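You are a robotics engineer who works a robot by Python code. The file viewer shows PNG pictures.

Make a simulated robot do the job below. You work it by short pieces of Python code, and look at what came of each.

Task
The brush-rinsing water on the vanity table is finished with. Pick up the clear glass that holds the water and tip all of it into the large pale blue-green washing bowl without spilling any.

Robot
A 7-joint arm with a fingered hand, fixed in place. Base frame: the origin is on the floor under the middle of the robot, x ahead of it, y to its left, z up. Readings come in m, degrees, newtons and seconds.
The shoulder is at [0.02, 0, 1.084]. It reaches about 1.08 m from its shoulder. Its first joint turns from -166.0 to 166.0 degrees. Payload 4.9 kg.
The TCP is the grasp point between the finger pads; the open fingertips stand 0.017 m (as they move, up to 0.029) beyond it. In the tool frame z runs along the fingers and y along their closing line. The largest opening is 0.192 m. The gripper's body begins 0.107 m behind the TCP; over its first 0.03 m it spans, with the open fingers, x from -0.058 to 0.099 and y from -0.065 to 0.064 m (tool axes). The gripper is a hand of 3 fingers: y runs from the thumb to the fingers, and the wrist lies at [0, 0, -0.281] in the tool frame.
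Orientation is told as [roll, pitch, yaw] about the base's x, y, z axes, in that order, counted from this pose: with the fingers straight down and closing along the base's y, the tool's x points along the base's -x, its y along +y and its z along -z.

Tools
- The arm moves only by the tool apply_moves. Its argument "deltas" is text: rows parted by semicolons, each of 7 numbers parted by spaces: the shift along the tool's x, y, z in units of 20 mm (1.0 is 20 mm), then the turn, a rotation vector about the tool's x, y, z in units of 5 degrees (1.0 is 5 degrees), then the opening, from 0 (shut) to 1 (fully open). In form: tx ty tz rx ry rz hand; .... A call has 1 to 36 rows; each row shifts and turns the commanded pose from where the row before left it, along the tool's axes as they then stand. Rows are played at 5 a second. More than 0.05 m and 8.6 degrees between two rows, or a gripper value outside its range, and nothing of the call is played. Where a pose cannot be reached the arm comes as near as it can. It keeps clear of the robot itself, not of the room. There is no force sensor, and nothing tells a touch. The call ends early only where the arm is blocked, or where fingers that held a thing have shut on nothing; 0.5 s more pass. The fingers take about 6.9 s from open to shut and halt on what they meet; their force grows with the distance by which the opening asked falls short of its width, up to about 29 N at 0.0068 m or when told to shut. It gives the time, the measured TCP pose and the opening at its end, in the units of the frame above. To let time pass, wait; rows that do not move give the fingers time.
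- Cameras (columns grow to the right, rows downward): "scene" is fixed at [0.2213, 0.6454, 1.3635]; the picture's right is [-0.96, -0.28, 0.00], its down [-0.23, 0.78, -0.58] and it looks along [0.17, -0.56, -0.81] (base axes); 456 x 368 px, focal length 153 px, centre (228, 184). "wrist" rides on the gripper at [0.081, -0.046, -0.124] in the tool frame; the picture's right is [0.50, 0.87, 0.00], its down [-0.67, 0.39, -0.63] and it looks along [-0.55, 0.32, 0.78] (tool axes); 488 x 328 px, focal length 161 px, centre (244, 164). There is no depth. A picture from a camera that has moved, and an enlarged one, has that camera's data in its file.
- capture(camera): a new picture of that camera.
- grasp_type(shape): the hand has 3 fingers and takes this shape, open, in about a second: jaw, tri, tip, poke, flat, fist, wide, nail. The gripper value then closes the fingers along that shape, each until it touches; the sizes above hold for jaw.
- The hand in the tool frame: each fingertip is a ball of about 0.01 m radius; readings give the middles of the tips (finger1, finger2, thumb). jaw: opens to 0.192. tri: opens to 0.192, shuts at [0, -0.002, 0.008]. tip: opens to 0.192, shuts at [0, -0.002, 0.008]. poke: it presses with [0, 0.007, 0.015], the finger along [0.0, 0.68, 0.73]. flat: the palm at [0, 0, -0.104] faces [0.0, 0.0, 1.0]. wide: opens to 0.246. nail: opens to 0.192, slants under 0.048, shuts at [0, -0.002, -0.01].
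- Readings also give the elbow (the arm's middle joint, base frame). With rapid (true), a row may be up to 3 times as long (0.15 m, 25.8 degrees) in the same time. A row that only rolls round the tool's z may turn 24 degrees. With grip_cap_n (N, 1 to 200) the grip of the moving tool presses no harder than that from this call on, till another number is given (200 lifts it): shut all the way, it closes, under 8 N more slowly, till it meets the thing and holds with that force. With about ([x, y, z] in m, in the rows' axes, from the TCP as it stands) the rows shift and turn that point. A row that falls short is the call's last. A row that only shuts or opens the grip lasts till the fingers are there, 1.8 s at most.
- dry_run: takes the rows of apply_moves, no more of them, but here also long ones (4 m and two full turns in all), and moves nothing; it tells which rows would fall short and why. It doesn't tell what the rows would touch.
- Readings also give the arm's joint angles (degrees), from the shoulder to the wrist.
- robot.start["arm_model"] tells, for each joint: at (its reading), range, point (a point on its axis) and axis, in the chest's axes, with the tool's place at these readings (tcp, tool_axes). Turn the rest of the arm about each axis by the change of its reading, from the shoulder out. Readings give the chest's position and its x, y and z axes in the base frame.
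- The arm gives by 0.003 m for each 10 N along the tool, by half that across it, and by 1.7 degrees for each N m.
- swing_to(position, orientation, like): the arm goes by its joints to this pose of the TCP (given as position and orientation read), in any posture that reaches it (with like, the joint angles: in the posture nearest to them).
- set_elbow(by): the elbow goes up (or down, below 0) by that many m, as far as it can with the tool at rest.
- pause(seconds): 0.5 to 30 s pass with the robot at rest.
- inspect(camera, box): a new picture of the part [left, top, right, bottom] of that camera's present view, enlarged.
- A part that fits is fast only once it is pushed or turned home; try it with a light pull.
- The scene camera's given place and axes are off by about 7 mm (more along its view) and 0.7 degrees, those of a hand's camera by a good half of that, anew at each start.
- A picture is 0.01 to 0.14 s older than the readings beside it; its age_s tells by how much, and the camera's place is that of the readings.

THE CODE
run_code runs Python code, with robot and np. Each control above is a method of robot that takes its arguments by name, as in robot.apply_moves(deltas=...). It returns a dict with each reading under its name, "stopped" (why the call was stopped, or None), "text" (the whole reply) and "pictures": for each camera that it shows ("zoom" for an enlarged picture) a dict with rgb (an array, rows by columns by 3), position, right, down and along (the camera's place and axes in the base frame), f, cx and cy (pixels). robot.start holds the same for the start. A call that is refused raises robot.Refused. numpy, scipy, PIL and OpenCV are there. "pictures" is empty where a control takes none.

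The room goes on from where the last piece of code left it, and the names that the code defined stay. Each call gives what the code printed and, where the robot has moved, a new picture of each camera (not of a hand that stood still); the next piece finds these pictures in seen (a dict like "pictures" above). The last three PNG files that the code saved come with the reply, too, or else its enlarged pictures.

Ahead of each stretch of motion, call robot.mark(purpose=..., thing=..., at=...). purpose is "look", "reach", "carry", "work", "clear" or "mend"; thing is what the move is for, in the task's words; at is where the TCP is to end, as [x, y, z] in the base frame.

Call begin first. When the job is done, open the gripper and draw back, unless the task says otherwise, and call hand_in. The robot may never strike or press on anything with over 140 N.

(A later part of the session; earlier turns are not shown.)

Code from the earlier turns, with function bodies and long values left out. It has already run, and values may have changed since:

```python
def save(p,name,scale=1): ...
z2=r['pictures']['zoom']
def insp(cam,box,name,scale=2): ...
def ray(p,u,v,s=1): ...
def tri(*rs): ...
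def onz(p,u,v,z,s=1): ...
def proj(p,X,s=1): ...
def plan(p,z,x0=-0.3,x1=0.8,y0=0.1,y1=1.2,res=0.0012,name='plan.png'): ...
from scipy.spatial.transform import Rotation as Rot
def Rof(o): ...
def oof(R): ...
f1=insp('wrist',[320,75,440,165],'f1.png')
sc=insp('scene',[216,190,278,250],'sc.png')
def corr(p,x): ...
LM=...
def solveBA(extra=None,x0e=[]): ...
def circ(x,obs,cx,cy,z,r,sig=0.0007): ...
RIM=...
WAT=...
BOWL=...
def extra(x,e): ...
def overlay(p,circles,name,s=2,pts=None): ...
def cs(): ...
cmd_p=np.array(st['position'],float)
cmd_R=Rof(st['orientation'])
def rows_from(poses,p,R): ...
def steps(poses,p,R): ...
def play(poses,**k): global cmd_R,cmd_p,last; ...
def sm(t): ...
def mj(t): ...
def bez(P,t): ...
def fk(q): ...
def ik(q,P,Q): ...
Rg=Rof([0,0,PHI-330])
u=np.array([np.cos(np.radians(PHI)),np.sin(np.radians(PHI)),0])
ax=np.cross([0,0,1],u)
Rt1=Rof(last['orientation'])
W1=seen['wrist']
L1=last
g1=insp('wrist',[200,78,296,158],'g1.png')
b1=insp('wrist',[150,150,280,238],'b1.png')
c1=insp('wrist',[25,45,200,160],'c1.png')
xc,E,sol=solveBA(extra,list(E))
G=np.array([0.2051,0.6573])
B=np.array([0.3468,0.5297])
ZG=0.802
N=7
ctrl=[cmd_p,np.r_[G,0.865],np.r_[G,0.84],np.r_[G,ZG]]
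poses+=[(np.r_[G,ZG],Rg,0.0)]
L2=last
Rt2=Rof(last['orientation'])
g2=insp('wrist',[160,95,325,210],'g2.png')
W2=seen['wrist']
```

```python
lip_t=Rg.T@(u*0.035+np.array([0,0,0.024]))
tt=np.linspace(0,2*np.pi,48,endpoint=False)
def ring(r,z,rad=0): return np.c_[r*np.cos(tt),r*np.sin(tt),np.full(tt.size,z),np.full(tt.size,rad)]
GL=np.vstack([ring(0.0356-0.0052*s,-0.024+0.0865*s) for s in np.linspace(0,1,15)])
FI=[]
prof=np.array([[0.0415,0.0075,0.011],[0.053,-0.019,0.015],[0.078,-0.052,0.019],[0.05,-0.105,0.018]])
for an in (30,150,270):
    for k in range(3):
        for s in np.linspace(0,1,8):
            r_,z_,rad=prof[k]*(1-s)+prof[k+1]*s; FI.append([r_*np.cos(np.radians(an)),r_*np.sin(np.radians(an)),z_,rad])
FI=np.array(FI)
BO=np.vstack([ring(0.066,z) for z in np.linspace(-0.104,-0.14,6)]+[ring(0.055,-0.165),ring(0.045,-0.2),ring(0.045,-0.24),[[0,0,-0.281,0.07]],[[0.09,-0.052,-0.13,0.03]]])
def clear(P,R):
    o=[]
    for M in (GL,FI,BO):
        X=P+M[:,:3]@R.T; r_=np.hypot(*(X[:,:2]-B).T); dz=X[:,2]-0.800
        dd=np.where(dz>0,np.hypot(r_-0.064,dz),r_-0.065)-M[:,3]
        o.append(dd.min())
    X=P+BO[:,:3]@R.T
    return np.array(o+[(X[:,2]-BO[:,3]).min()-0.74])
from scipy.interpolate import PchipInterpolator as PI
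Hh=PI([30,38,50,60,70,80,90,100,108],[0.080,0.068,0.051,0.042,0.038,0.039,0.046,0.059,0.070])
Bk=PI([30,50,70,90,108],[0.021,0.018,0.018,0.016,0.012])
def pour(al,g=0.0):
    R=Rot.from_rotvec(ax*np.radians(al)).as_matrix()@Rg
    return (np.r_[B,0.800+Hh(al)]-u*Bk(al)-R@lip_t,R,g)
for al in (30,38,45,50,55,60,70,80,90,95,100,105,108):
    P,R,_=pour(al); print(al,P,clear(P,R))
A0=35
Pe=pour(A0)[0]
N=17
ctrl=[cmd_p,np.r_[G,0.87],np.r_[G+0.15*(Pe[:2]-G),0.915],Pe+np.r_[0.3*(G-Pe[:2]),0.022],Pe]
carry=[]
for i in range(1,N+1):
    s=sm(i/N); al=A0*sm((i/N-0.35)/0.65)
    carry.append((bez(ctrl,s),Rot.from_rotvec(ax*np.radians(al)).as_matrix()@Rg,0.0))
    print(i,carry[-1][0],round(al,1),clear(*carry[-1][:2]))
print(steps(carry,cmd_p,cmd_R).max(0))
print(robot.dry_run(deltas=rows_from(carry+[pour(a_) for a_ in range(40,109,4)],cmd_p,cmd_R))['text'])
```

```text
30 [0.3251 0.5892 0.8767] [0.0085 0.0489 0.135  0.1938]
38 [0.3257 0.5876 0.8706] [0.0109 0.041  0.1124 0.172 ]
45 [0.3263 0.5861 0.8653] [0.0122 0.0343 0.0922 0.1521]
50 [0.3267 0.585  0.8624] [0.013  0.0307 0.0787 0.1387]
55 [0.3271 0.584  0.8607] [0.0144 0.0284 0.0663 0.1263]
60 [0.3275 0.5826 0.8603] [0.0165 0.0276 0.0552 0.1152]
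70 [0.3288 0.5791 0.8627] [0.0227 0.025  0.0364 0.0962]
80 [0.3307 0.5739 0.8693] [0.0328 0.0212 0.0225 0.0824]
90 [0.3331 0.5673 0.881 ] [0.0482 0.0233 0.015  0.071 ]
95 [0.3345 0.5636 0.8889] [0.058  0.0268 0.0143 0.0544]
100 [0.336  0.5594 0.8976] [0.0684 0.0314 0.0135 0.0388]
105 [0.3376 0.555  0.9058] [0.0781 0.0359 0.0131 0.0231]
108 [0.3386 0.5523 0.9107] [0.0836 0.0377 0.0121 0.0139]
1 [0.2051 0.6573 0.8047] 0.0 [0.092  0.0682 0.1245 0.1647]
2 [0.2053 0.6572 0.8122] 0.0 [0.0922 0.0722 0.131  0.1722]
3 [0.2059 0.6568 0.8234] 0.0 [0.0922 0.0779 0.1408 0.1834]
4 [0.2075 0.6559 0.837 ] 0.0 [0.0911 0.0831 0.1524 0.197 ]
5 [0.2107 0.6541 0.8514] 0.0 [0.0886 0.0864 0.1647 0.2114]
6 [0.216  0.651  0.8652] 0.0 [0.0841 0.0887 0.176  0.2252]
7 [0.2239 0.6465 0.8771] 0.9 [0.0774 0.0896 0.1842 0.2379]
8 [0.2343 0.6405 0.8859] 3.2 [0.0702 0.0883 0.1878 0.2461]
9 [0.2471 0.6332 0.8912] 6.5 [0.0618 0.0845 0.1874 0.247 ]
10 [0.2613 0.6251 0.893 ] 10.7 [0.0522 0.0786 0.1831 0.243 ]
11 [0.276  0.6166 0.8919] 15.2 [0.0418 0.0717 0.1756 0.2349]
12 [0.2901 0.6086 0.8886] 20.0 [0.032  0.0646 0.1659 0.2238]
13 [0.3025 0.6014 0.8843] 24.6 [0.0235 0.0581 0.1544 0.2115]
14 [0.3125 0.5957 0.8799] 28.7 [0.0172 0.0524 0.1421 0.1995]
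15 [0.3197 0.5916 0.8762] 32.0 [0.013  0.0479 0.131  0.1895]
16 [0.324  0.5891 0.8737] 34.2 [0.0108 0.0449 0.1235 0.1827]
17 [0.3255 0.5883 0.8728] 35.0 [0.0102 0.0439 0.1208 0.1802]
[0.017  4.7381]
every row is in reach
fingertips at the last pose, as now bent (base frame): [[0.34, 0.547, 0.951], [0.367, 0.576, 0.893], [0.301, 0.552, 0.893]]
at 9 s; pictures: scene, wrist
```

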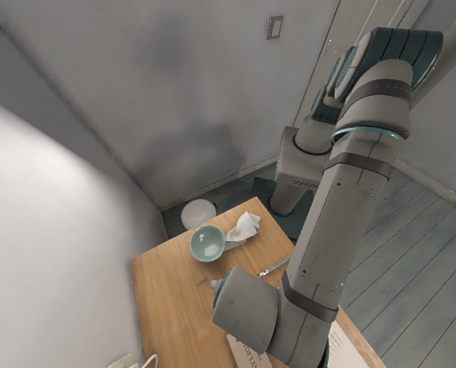

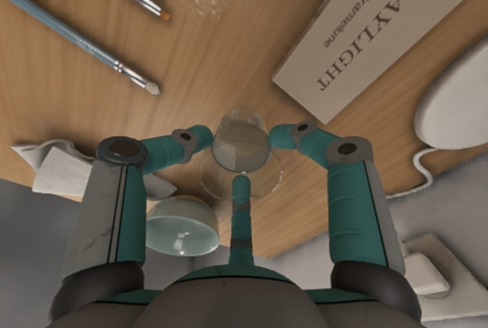

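```python
Hh=PI([30,38,50,60,70,80,90,100,108],[0.088,0.073,0.053,0.043,0.039,0.040,0.047,0.061,0.073])
A0=32
Pe=pour(A0)[0]
N=15
ctrl=[cmd_p,np.r_[G,0.87],np.r_[G+0.15*(Pe[:2]-G),0.905],Pe+np.r_[0.3*(G-Pe[:2]),0.016],Pe]
carry=[]
for i in range(1,N+1):
    s=sm(i/N); al=A0*sm((i/N-0.3)/0.7)
    carry.append((bez(ctrl,s),Rot.from_rotvec(ax*np.radians(al)).as_matrix()@Rg,0.0))
print(np.min([clear(*c_[:2]) for c_ in carry],0),steps(carry,cmd_p,cmd_R).max(0))
robot.mark(purpose='carry',thing='the clear glass, to the washing bowl',at=[float(v) for v in Pe])
play(carry);
L3=last; Rt3=Rof(last['orientation'])
g3=insp('wrist',[130,90,325,230],'g3.png'); g3['Rt']=Rt3
overlay(g3,cs()[3:],'o1.png',pts=np.array(last['position'])+np.vstack([GL[:48,:3],GL[-48:,:3]])@Rt3.T)
```

```text
[0.0146 0.054  0.1252 0.1654] [0.0191 4.5472]
time_s: 12.4
position: [0.3247, 0.5877, 0.8821]
orientation: [17.6, 27.4, -35.7]
finger_gap: 0.0633
shape: jaw
fingertips: [[0.0352, 0.0209, 0.0077], [-0.0345, 0.0199, 0.0059], [0.0002, -0.0416, 0.0073]]
joint angles: [-56.9, 21.9, 21.6, 80.1, 38.7, 42.8, -19.0]
elbow: [0.1409, 0.1854, 1.3588]
joints allow a turn about the tool's z of: [190.0, -150.0]
chest position: [-0.0003, -0.0011, 1.083]
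chest axes: [[1.0, -0.0002, -0.0001], [0.0002, 1.0, -0.0001], [0.0001, 0.0001, 1.0]]
stopped None cmd [0.3253 0.5889 0.8823] [ 17.3506  27.3177 -35.753 ]
g3.png 2.34 times; it has an f, cx and cy of its own {'position': array([0.2585, 0.5362, 1.0117]), 'right': array([0.2188, 0.8595, 0.462 ]), 'down': array([ 0.8585, -0.3946,  0.3276]), 'along': array([ 0.4638,  0.325 , -0.8242]), 'f': 376.4, 'cx': 282.7, 'cy': 173.4, 'age_s': 0.04}
at 13 s; pictures: scene, wrist, g3.png, o1.png
```

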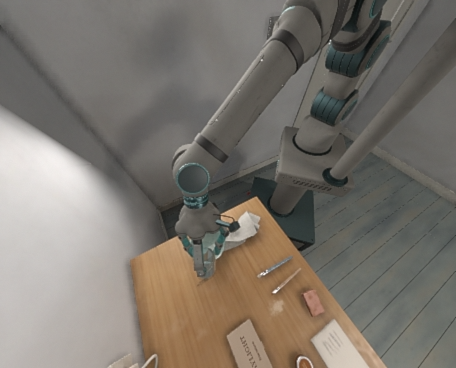

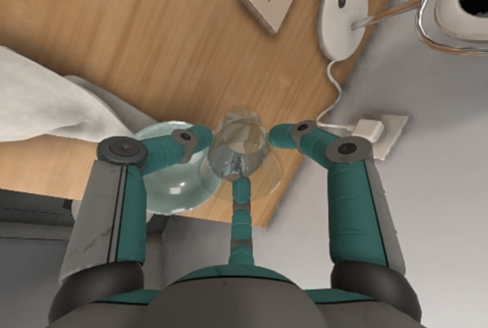

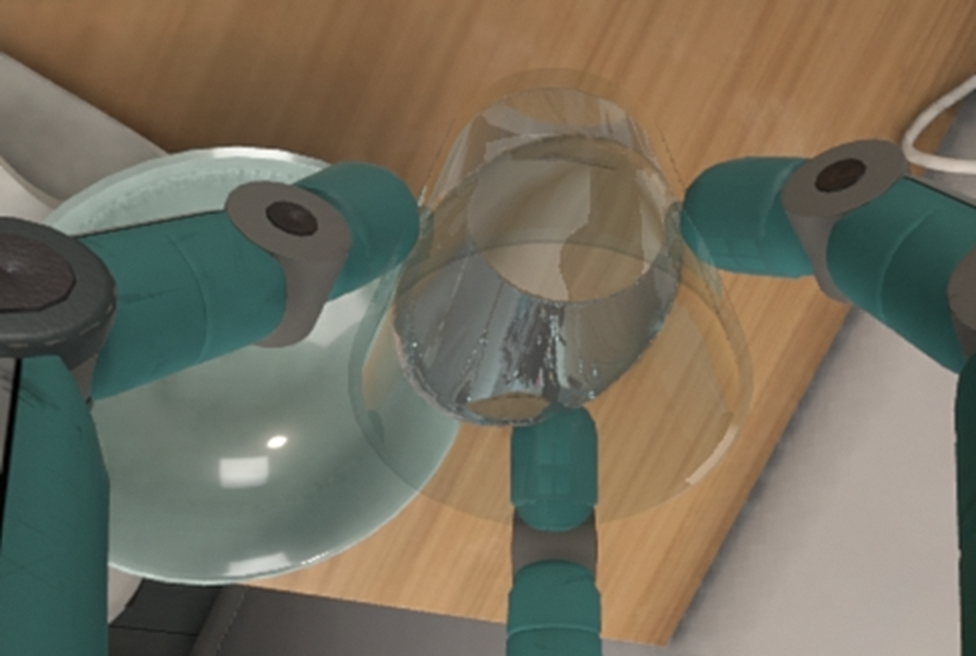

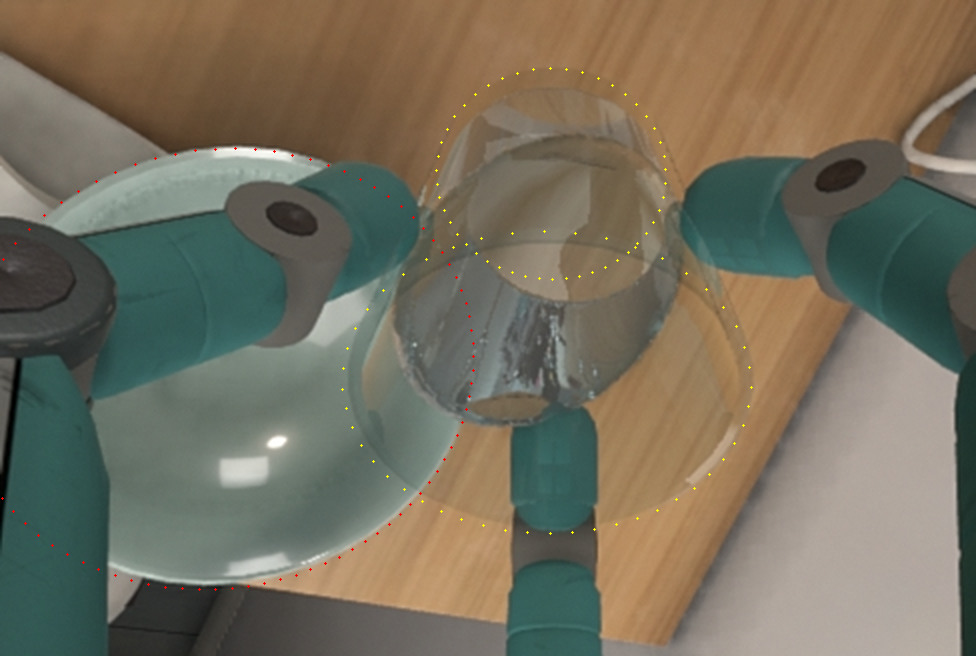

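```python
als=PI([0,1,5,8,25,30,32],[32,34,47,53.5,88,101.5,104])(np.arange(1,33))
poses=[pour(a_) for a_ in als]+[pour(104)]*4
print(als.round(1),np.min([clear(*c_[:2]) for c_ in poses],0),steps(poses,cmd_p,cmd_R).max(0))
robot.mark(purpose='work',thing='tip the water from the clear glass into the washing bowl',at=[float(v) for v in poses[-1][0]])
play(poses);
L4=last; Rt4=Rof(last['orientation'])
g4=insp('wrist',[130,90,325,230],'g4.png'); g4['Rt']=Rt4
s4=insp('scene',[150,190,270,300],'s4.png')
```

```text
[ 34.   36.9  40.4  44.   47.   49.4  51.4  53.5  55.6  57.6  59.6  61.6
  63.5  65.4  67.3  69.2  71.1  73.1  75.1  77.1  79.1  81.2  83.4  85.7
  88.   90.7  93.7  96.7  99.4 101.5 102.9 104. ] [0.0139 0.0219 0.0154 0.0287] [0.0062 3.5691]
time_s: 19.9
position: [0.3372, 0.555, 0.9076]
orientation: [116.9, 57.3, 43.0]
finger_gap: 0.0633
shape: jaw
fingertips: [[0.035, 0.0209, 0.0083], [-0.0345, 0.0199, 0.0059], [-0.0005, -0.0403, 0.0072]]
joint angles: [-33.6, 41.7, 38.7, 67.6, 109.0, 94.9, -88.7]
elbow: [0.2741, 0.1701, 1.2087]
joints allow a turn about the tool's z of: [260.0, -90.0]
chest position: [-0.0003, -0.0011, 1.083]
chest axes: [[1.0, -0.0002, -0.0001], [0.0002, 1.0, -0.0001], [0.0001, 0.0001, 1.0]]
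stopped None cmd [0.3373 0.5559 0.9067] [116.5034  57.1719  42.7347]
g4.png 2.34 times; it has an f, cx and cy of its own {'position': array([0.306 , 0.4046, 0.9232]), 'right': array([ 0.5457, -0.0265,  0.8376]), 'down': array([ 0.8057, -0.2579, -0.5331]), 'along': array([ 0.2302,  0.9658, -0.1194]), 'f': 376.4, 'cx': 282.7, 'cy': 173.4, 'age_s': 0.029}
s4.png 3.35 times; it has an f, cx and cy of its own {'position': array([0.2213, 0.6454, 1.3635]), 'right': array([-0.9593, -0.2825,  0.    ]), 'down': array([-0.2292,  0.7781, -0.5848]), 'along': array([ 0.1652, -0.561 , -0.8112]), 'f': 511.2, 'cx': 288.2, 'cy': -20.1, 'age_s': 0.103}
at 20 s; pictures: scene, wrist, g4.png, s4.png
```

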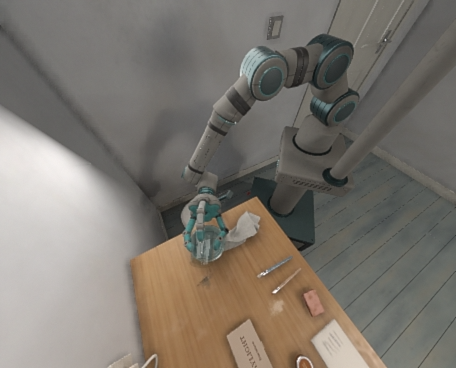

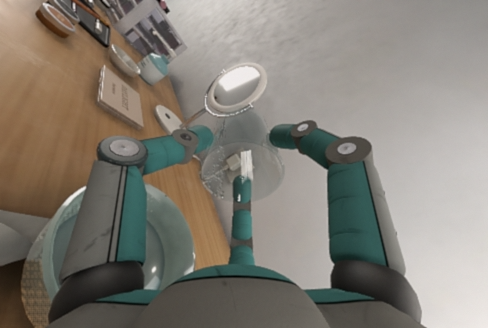

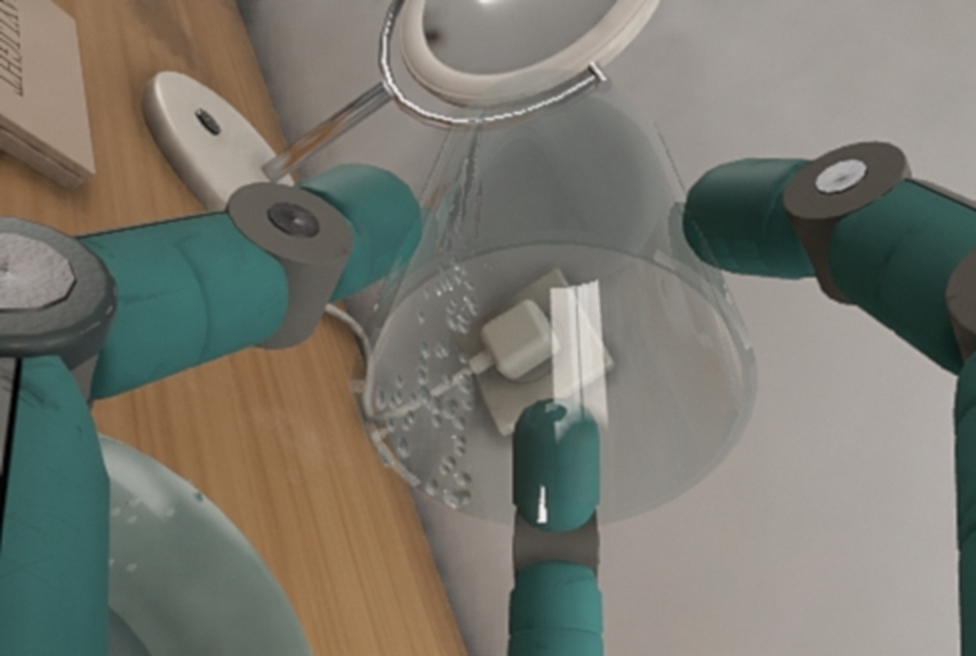

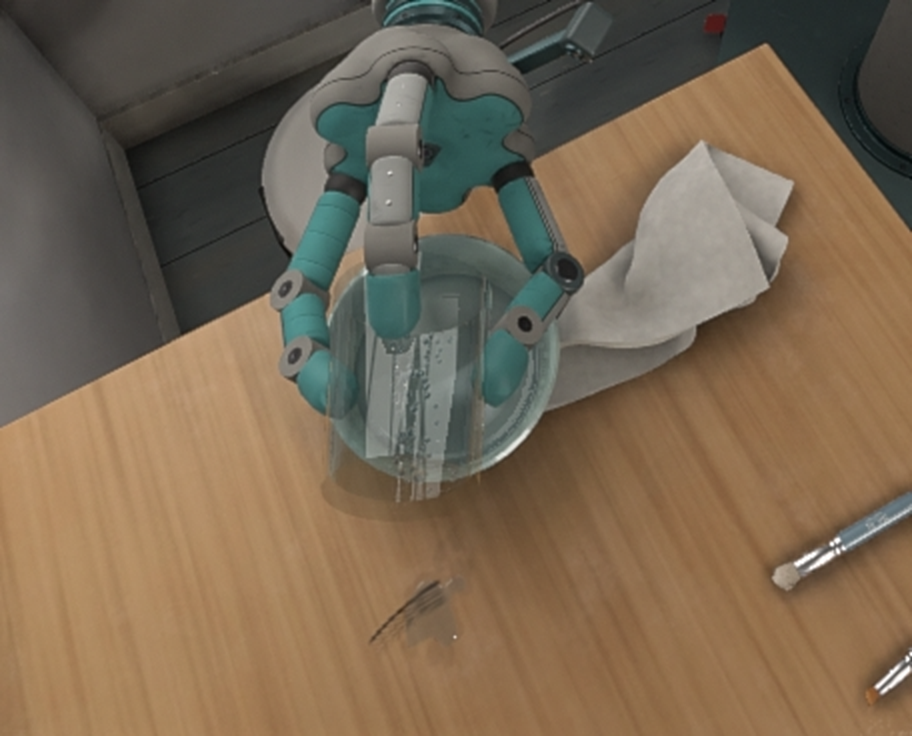

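```python
s5=insp('scene',[190,268,222,294],'s5.png')
w5=insp('wrist',[0,150,240,328],'w5.png'); w5['Rt']=Rt4
w6=insp('wrist',[185,130,275,205],'w6.png')
for uv in [(405,615),(465,590),(450,655),(435,620)]: print(onz(corr(s4,xc),*uv,0.74,2))
```

```text
s5.png 14.16 times; it has an f, cx and cy of its own {'position': array([0.2213, 0.6454, 1.3635]), 'right': array([-0.9593, -0.2825,  0.    ]), 'down': array([-0.2292,  0.7781, -0.5848]), 'along': array([ 0.1652, -0.561 , -0.8112]), 'f': 2162.9, 'cx': 539.4, 'cy': -1188.9, 'age_s': 0.103}
w5.png 1.84 times; it has an f, cx and cy of its own {'position': array([0.306 , 0.4046, 0.9232]), 'right': array([ 0.5457, -0.0265,  0.8376]), 'down': array([ 0.8057, -0.2579, -0.5331]), 'along': array([ 0.2302,  0.9658, -0.1194]), 'f': 296.0, 'cx': 449.6, 'cy': 25.8, 'age_s': 0.029}
w6.png 4.37 times; it has an f, cx and cy of its own {'position': array([0.306 , 0.4046, 0.9232]), 'right': array([ 0.5457, -0.0265,  0.8376]), 'down': array([ 0.8057, -0.2579, -0.5331]), 'along': array([ 0.2302,  0.9658, -0.1194]), 'f': 702.5, 'cx': 305.2, 'cy': 148.7, 'age_s': 0.029}
[0.3289 0.648  0.74  ]
[0.3026 0.6286 0.74  ]
[0.3003 0.6576 0.74  ]
[0.3131 0.6456 0.74  ]
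at 20 s; pictures: s5.png, w5.png, w6.png
```

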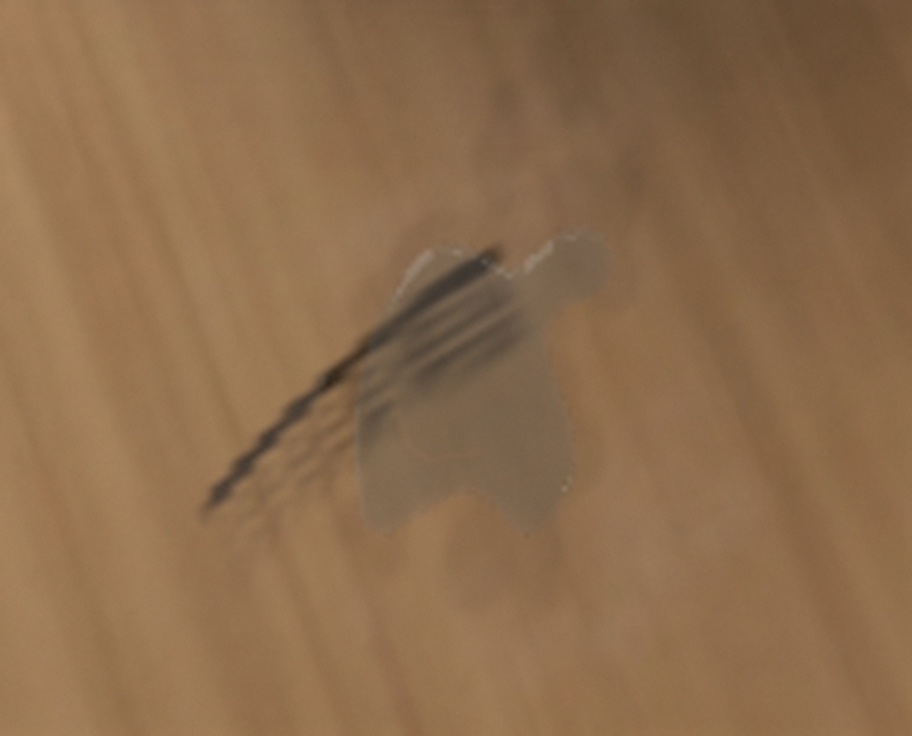

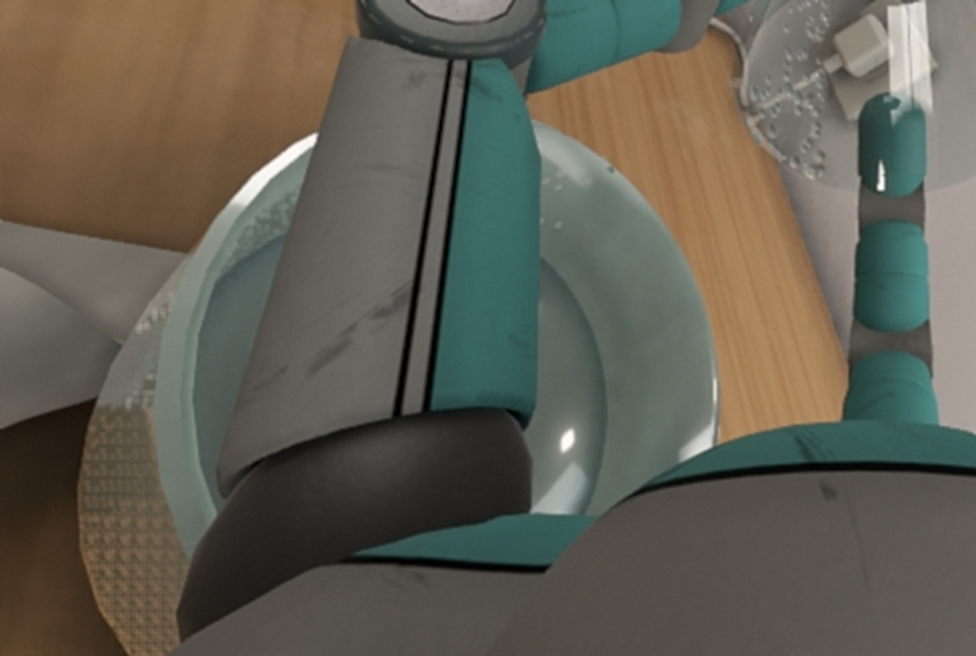

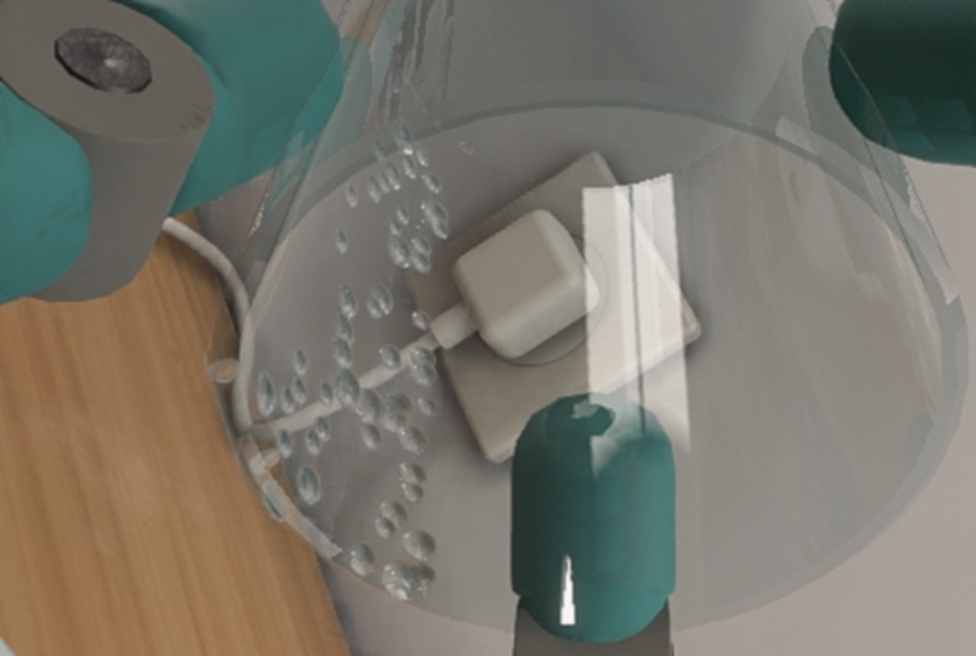

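```python
N=27
P0=cmd_p.copy(); Pf=np.r_[G,0.8015]
ctrl=[P0,np.r_[0.335,0.565,0.895],np.r_[0.325,0.58,0.90],np.r_[G,0.92],np.r_[G,0.85],Pf]
back=[pour(104)]*3
for i in range(1,N+1):
    t=i/N; al=104*(1-sm(t/0.74))
    back.append((bez(ctrl,sm(t)),Rot.from_rotvec(ax*np.radians(al)).as_matrix()@Rg,0.0))
    P,R,_=back[-1]
    print(i,P,round(al,1),clear(P,R),'lip off centre %.3f'%np.linalg.norm((P+R@lip_t)[:2]-B))
sp=steps(back,cmd_p,cmd_R).max(0); print(sp)
assert sp[1]<8.6 and np.min([clear(*c_[:2]) for c_ in back])>0.013
dr=robot.dry_run(deltas=rows_from(back,cmd_p,cmd_R))['text']; print(dr)
assert 'every row is in reach' in dr
robot.mark(purpose='carry',thing='the emptied clear glass, back to its place on the vanity table',at=[float(v) for v in Pf])
play(back);
L5=last; Rt5=Rof(last['orientation'])
g5=insp('wrist',[160,95,325,210],'g5.png'); g5['Rt']=Rt5
overlay(g5,[cs()[0],cs()[2],cs()[3]],'o1.png')
```

```text
1 [0.3372 0.5561 0.9064] 103.2 [0.0782 0.0378 0.0168 0.0321] lip off centre 0.013
2 [0.3371 0.5567 0.9058] 101.1 [0.0772 0.0388 0.02   0.0418] lip off centre 0.012
3 [0.3367 0.5576 0.9049] 97.7 [0.0755 0.0405 0.0256 0.0574] lip off centre 0.011
4 [0.3361 0.5589 0.9038] 93.2 [0.0728 0.0433 0.0325 0.0783] lip off centre 0.009
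5 [0.335  0.5608 0.9027] 87.7 [0.0692 0.0471 0.0419 0.1009] lip off centre 0.008
6 [0.3329 0.5635 0.9018] 81.5 [0.0649 0.0521 0.0533 0.1119] lip off centre 0.008
7 [0.3297 0.5671 0.9011] 74.6 [0.0601 0.0584 0.0663 0.125 ] lip off centre 0.009
8 [0.3248 0.5717 0.9007] 67.3 [0.0555 0.0658 0.0806 0.1399] lip off centre 0.013
9 [0.318  0.5776 0.9005] 59.7 [0.0517 0.068  0.0961 0.156 ] lip off centre 0.020
10 [0.3093 0.5846 0.9002] 51.9 [0.0494 0.0684 0.1125 0.1724] lip off centre 0.029
11 [0.2987 0.5927 0.8997] 44.1 [0.0491 0.0689 0.1291 0.1884] lip off centre 0.041
12 [0.2866 0.6016 0.8985] 36.5 [0.0509 0.0701 0.144  0.2028] lip off centre 0.056
13 [0.2736 0.6109 0.8963] 29.2 [0.0547 0.0719 0.1558 0.2149] lip off centre 0.072
14 [0.2604 0.6201 0.8929] 22.4 [0.0599 0.0746 0.1642 0.2239] lip off centre 0.089
15 [0.2478 0.6288 0.8879] 16.2 [0.0658 0.0777 0.1694 0.2294] lip off centre 0.105
16 [0.2363 0.6366 0.8813] 10.7 [0.0718 0.0808 0.1719 0.2311] lip off centre 0.120
17 [0.2266 0.6431 0.8732] 6.3 [0.0775 0.0831 0.1719 0.2294] lip off centre 0.133
18 [0.2189 0.6482 0.8639] 2.9 [0.0825 0.0844 0.1696 0.2245] lip off centre 0.143
19 [0.2132 0.652  0.8539] 0.7 [0.086  0.0847 0.1649 0.2145] lip off centre 0.151
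20 [0.2094 0.6545 0.8436] 0.0 [0.0891 0.084  0.1577 0.2036] lip off centre 0.156
21 [0.2071 0.656  0.8336] 0.0 [0.0915 0.0819 0.1494 0.1936] lip off centre 0.158
22 [0.2059 0.6568 0.8244] 0.0 [0.0922 0.0784 0.1416 0.1844] lip off centre 0.160
23 [0.2053 0.6572 0.8164] 0.0 [0.0924 0.0745 0.1348 0.1764] lip off centre 0.160
24 [0.2051 0.6573 0.81  ] 0.0 [0.0923 0.0711 0.1292 0.17  ] lip off centre 0.161
25 [0.2051 0.6573 0.8053] 0.0 [0.092  0.0685 0.1251 0.1653] lip off centre 0.161
26 [0.2051 0.6573 0.8025] 0.0 [0.092  0.067  0.1226 0.1625] lip off centre 0.161
27 [0.2051 0.6573 0.8015] 0.0 [0.092  0.0665 0.1217 0.1615] lip off centre 0.161
[0.0165 7.7825]
every row is in reach
fingertips at the last pose, as now bent (base frame): [[0.192, 0.695, 0.793], [0.245, 0.65, 0.794], [0.18, 0.626, 0.794]]
time_s: 26.2
position: [0.2051, 0.6564, 0.8015]
orientation: [0.0, -0.2, -40.2]
finger_gap: 0.0633
shape: jaw
fingertips: [[0.035, 0.0209, 0.0083], [-0.034, 0.0209, 0.0069], [-0.0005, -0.0403, 0.0072]]
joint angles: [-80.0, 44.7, 13.4, 64.2, -0.1, 57.7, 30.2]
elbow: [0.0707, 0.2987, 1.2736]
joints allow a turn about the tool's z of: [140.0, -200.0]
chest position: [-0.0004, -0.001, 1.083]
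chest axes: [[1.0, -0.0002, 0.0], [0.0002, 1.0, -0.0002], [0.0, 0.0002, 1.0]]
stopped None cmd [0.2051 0.6573 0.8015] [  0.   0. -40.]
g5.png 2.85 times; it has an f, cx and cy of its own {'position': array([0.1146, 0.6727, 0.9252]), 'right': array([ 0.177 ,  0.9842, -0.0005]), 'down': array([ 0.7628, -0.1369,  0.6319]), 'along': array([ 0.6219, -0.1124, -0.775 ]), 'f': 458.2, 'cx': 248.3, 'cy': 196.8, 'age_s': 0.019}
at 26 s; pictures: scene, wrist, g5.png, o1.png
```

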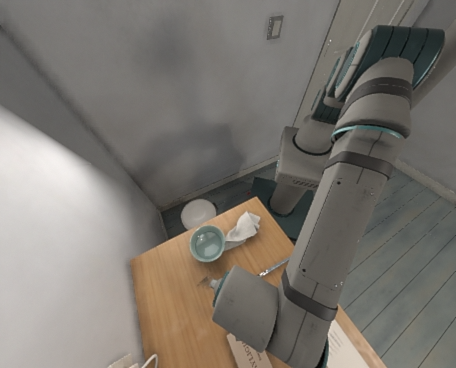

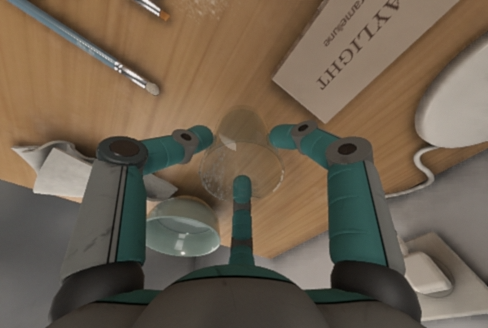

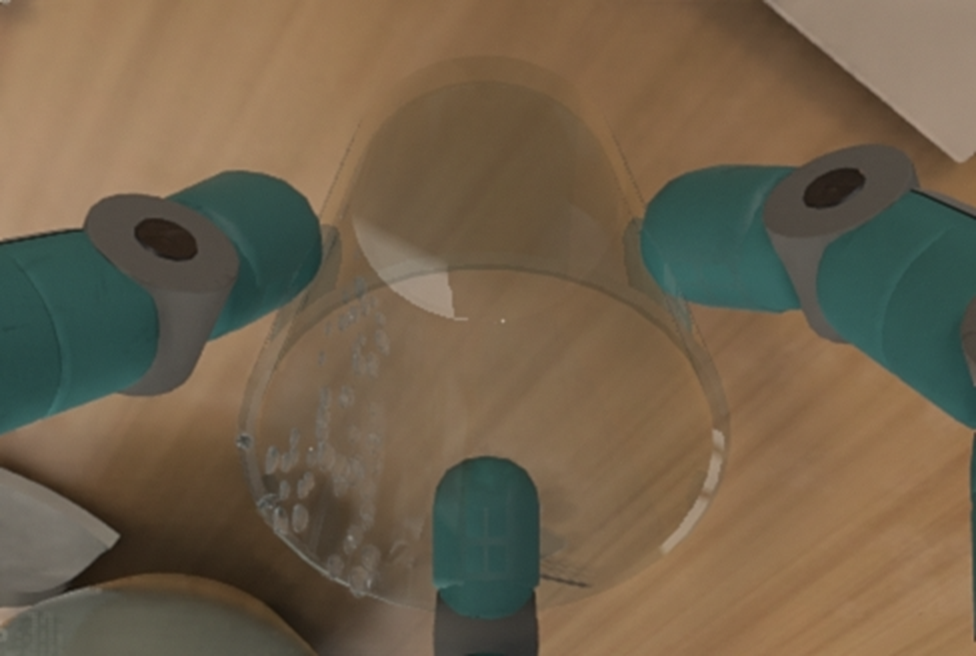

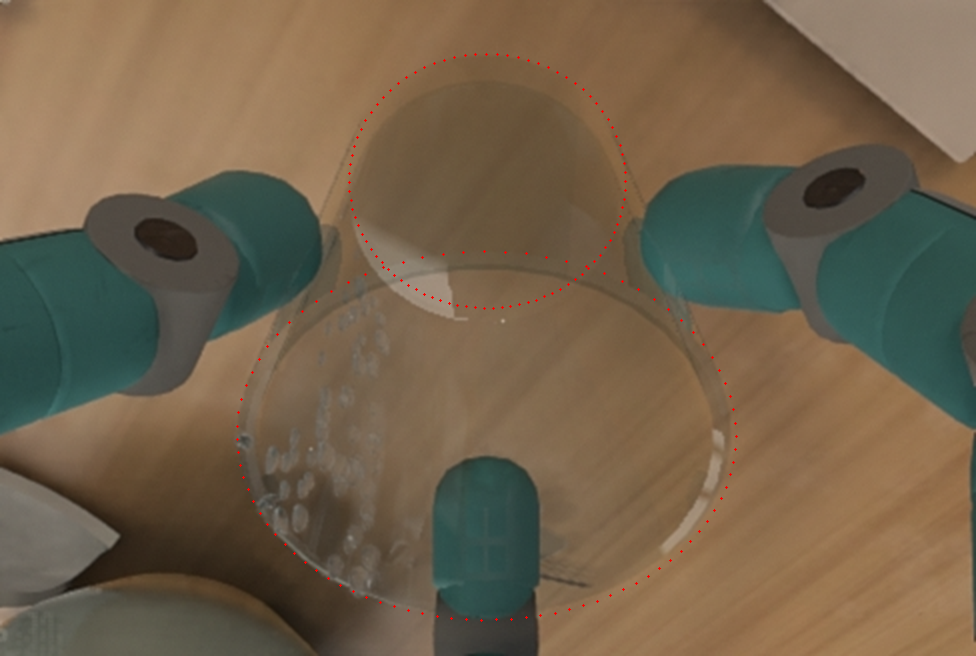

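```python
Pf=cmd_p.copy()
Pend=np.array([0.20,0.50,0.96])
N=12
ctrl=[Pf,np.r_[G,0.90],np.r_[G[0],G[1]-0.01,0.93],Pend]
poses=[(Pf,Rg,0.48)]+[(bez(ctrl,sm(i/N)),Rg,0.48+0.32*i/N) for i in range(1,N+1)]
for P,R,g in poses: print(P,round(g,2))
robot.mark(purpose='clear',thing='the emptied clear glass',at=[float(v) for v in Pend])
play(poses);
s7=insp('scene',[170,210,280,325],'s7.png')
save(seen['wrist'],'W7.png',2.5)
```

```text
[0.2051 0.6573 0.8015] 0.48
[0.2051 0.6573 0.8072] 0.51
[0.2051 0.6571 0.8223] 0.53
[0.2051 0.6561 0.8429] 0.56
[0.205  0.6531 0.8655] 0.59
[0.2048 0.6463 0.8872] 0.61
[0.2045 0.6339 0.9064] 0.64
[0.2039 0.6147 0.9225] 0.67
[0.203  0.5891 0.9355] 0.69
[0.202  0.5595 0.9457] 0.72
[0.2011 0.5305 0.9533] 0.75
[0.2003 0.5085 0.9582] 0.77
[0.2  0.5  0.96] 0.8
time_s: 30.2
position: [0.1994, 0.4994, 0.9603]
orientation: [0.1, -0.1, -40.2]
finger_gap: 0.1519
shape: jaw
fingertips: [[0.076, 0.0436, 0.0082], [-0.0748, 0.0444, 0.0079], [0.0002, -0.0855, 0.0087]]
joint angles: [-77.6, 8.5, 16.2, 94.2, -0.1, 61.0, 27.8]
elbow: [0.0502, 0.1351, 1.4124]
joints allow a turn about the tool's z of: [140.0, -200.0]
chest position: [-0.0004, -0.0011, 1.083]
chest axes: [[1.0, -0.0002, 0.0], [0.0002, 1.0, -0.0001], [0.0, 0.0001, 1.0]]
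stopped None cmd [0.2  0.5  0.96] [  0.   0. -40.]
s7.png 3.20 times; it has an f, cx and cy of its own {'position': array([0.2213, 0.6454, 1.3635]), 'right': array([-0.9593, -0.2825,  0.    ]), 'down': array([-0.2292,  0.7781, -0.5848]), 'along': array([ 0.1652, -0.561 , -0.8112]), 'f': 489.0, 'cx': 237.6, 'cy': -83.2, 'age_s': 0.077}
at 30 s; pictures: scene, wrist, s7.png, W7.png
```

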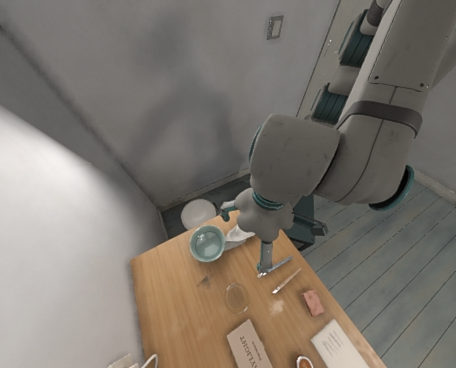

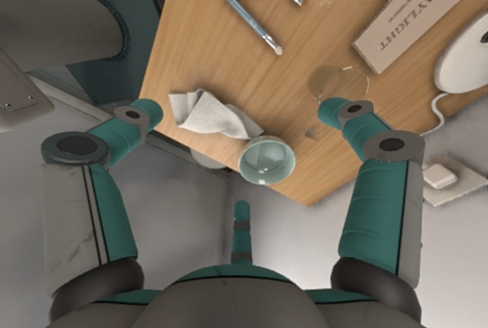

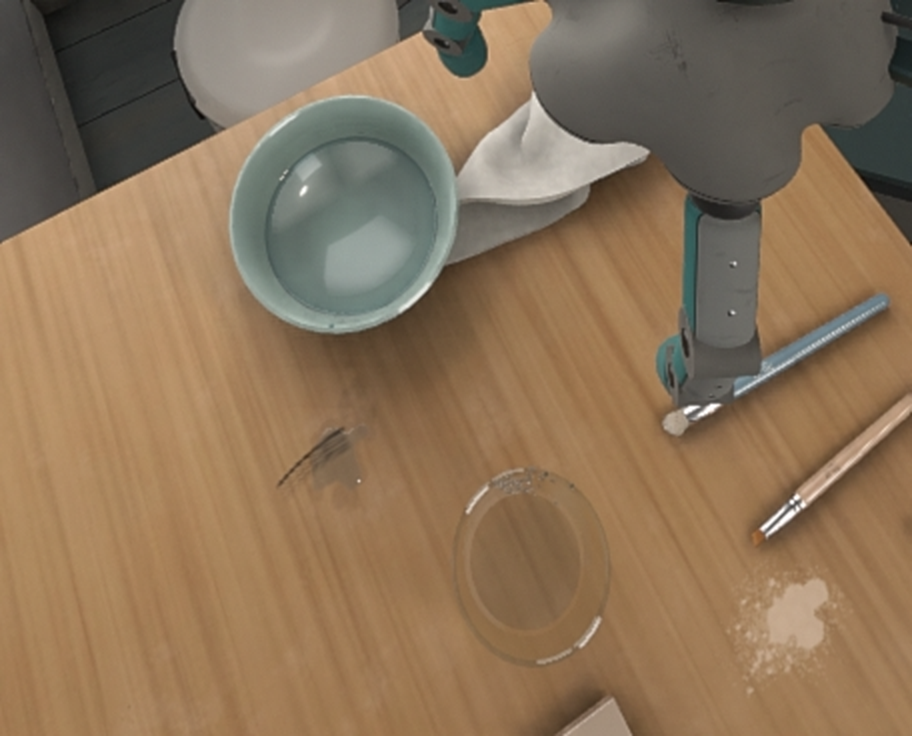

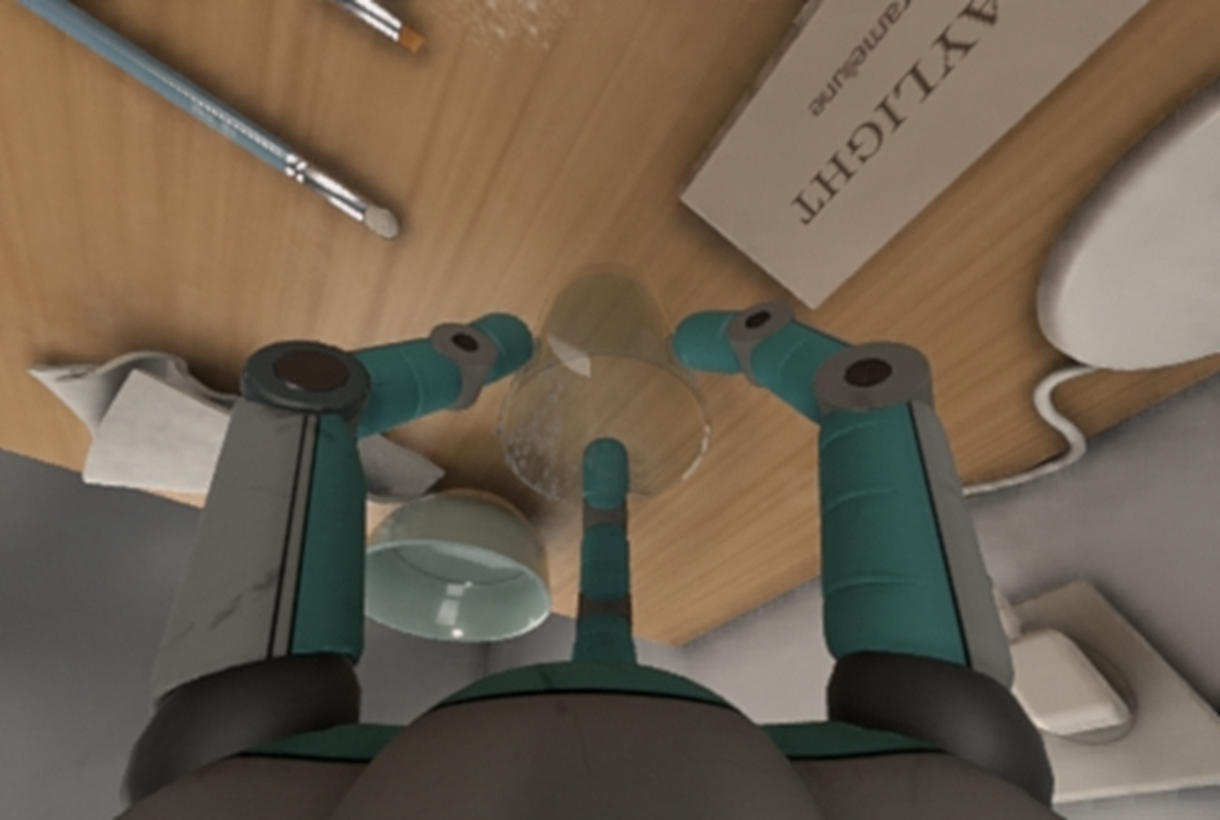

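```python
s8=insp('scene',[206,274,268,324],'s8.png')
w8=insp('wrist',[230,55,385,195],'w8.png')
poly=[(360,370),(430,248),(515,275),(580,230),(610,275),(545,320),(572,460),(535,535),(470,490),(385,535),(360,500)]
Q=np.array([onz(corr(s5,xc),*uv,0.74,2)[:2] for uv in poly])
print('patch cm2',abs(np.sum(Q[:,0]*np.roll(Q[:,1],1)-Q[:,1]*np.roll(Q[:,0],1)))/2*1e4)
```

```text
s8.png 7.36 times; it has an f, cx and cy of its own {'position': array([0.2213, 0.6454, 1.3635]), 'right': array([-0.9593, -0.2825,  0.    ]), 'down': array([-0.2292,  0.7781, -0.5848]), 'along': array([ 0.1652, -0.561 , -0.8112]), 'f': 1123.9, 'cx': 161.8, 'cy': -661.8, 'age_s': 0.077}
w8.png 2.34 times; it has an f, cx and cy of its own {'position': array([0.1083, 0.5163, 1.0836]), 'right': array([0.1765, 0.9843, 0.0025]), 'down': array([ 0.7622, -0.1384,  0.6324]), 'along': array([ 0.6228, -0.1096, -0.7747]), 'f': 376.4, 'cx': 95.2, 'cy': 255.4, 'age_s': 0.036}
patch cm2 6.343450183431826
at 30 s; pictures: s8.png, w8.png
```

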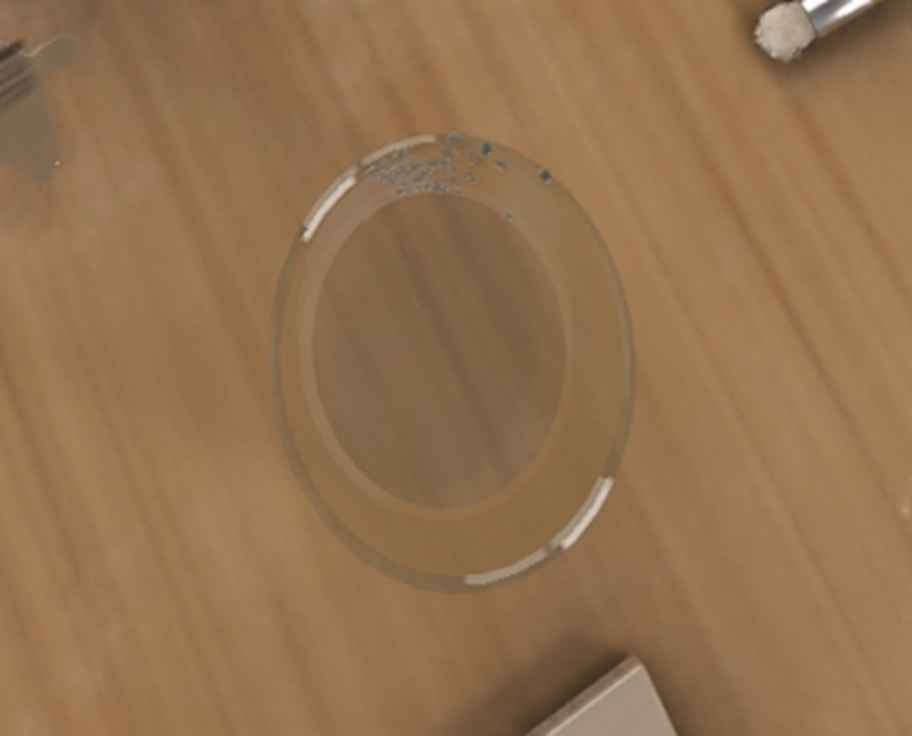

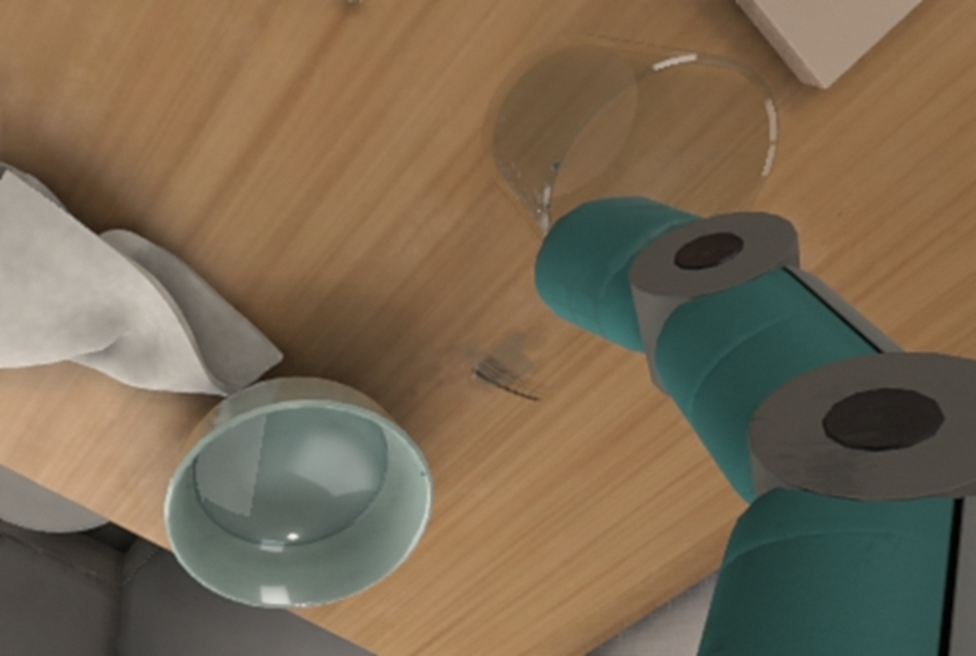

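Request:
hand_in()

```text
Handed in.
```

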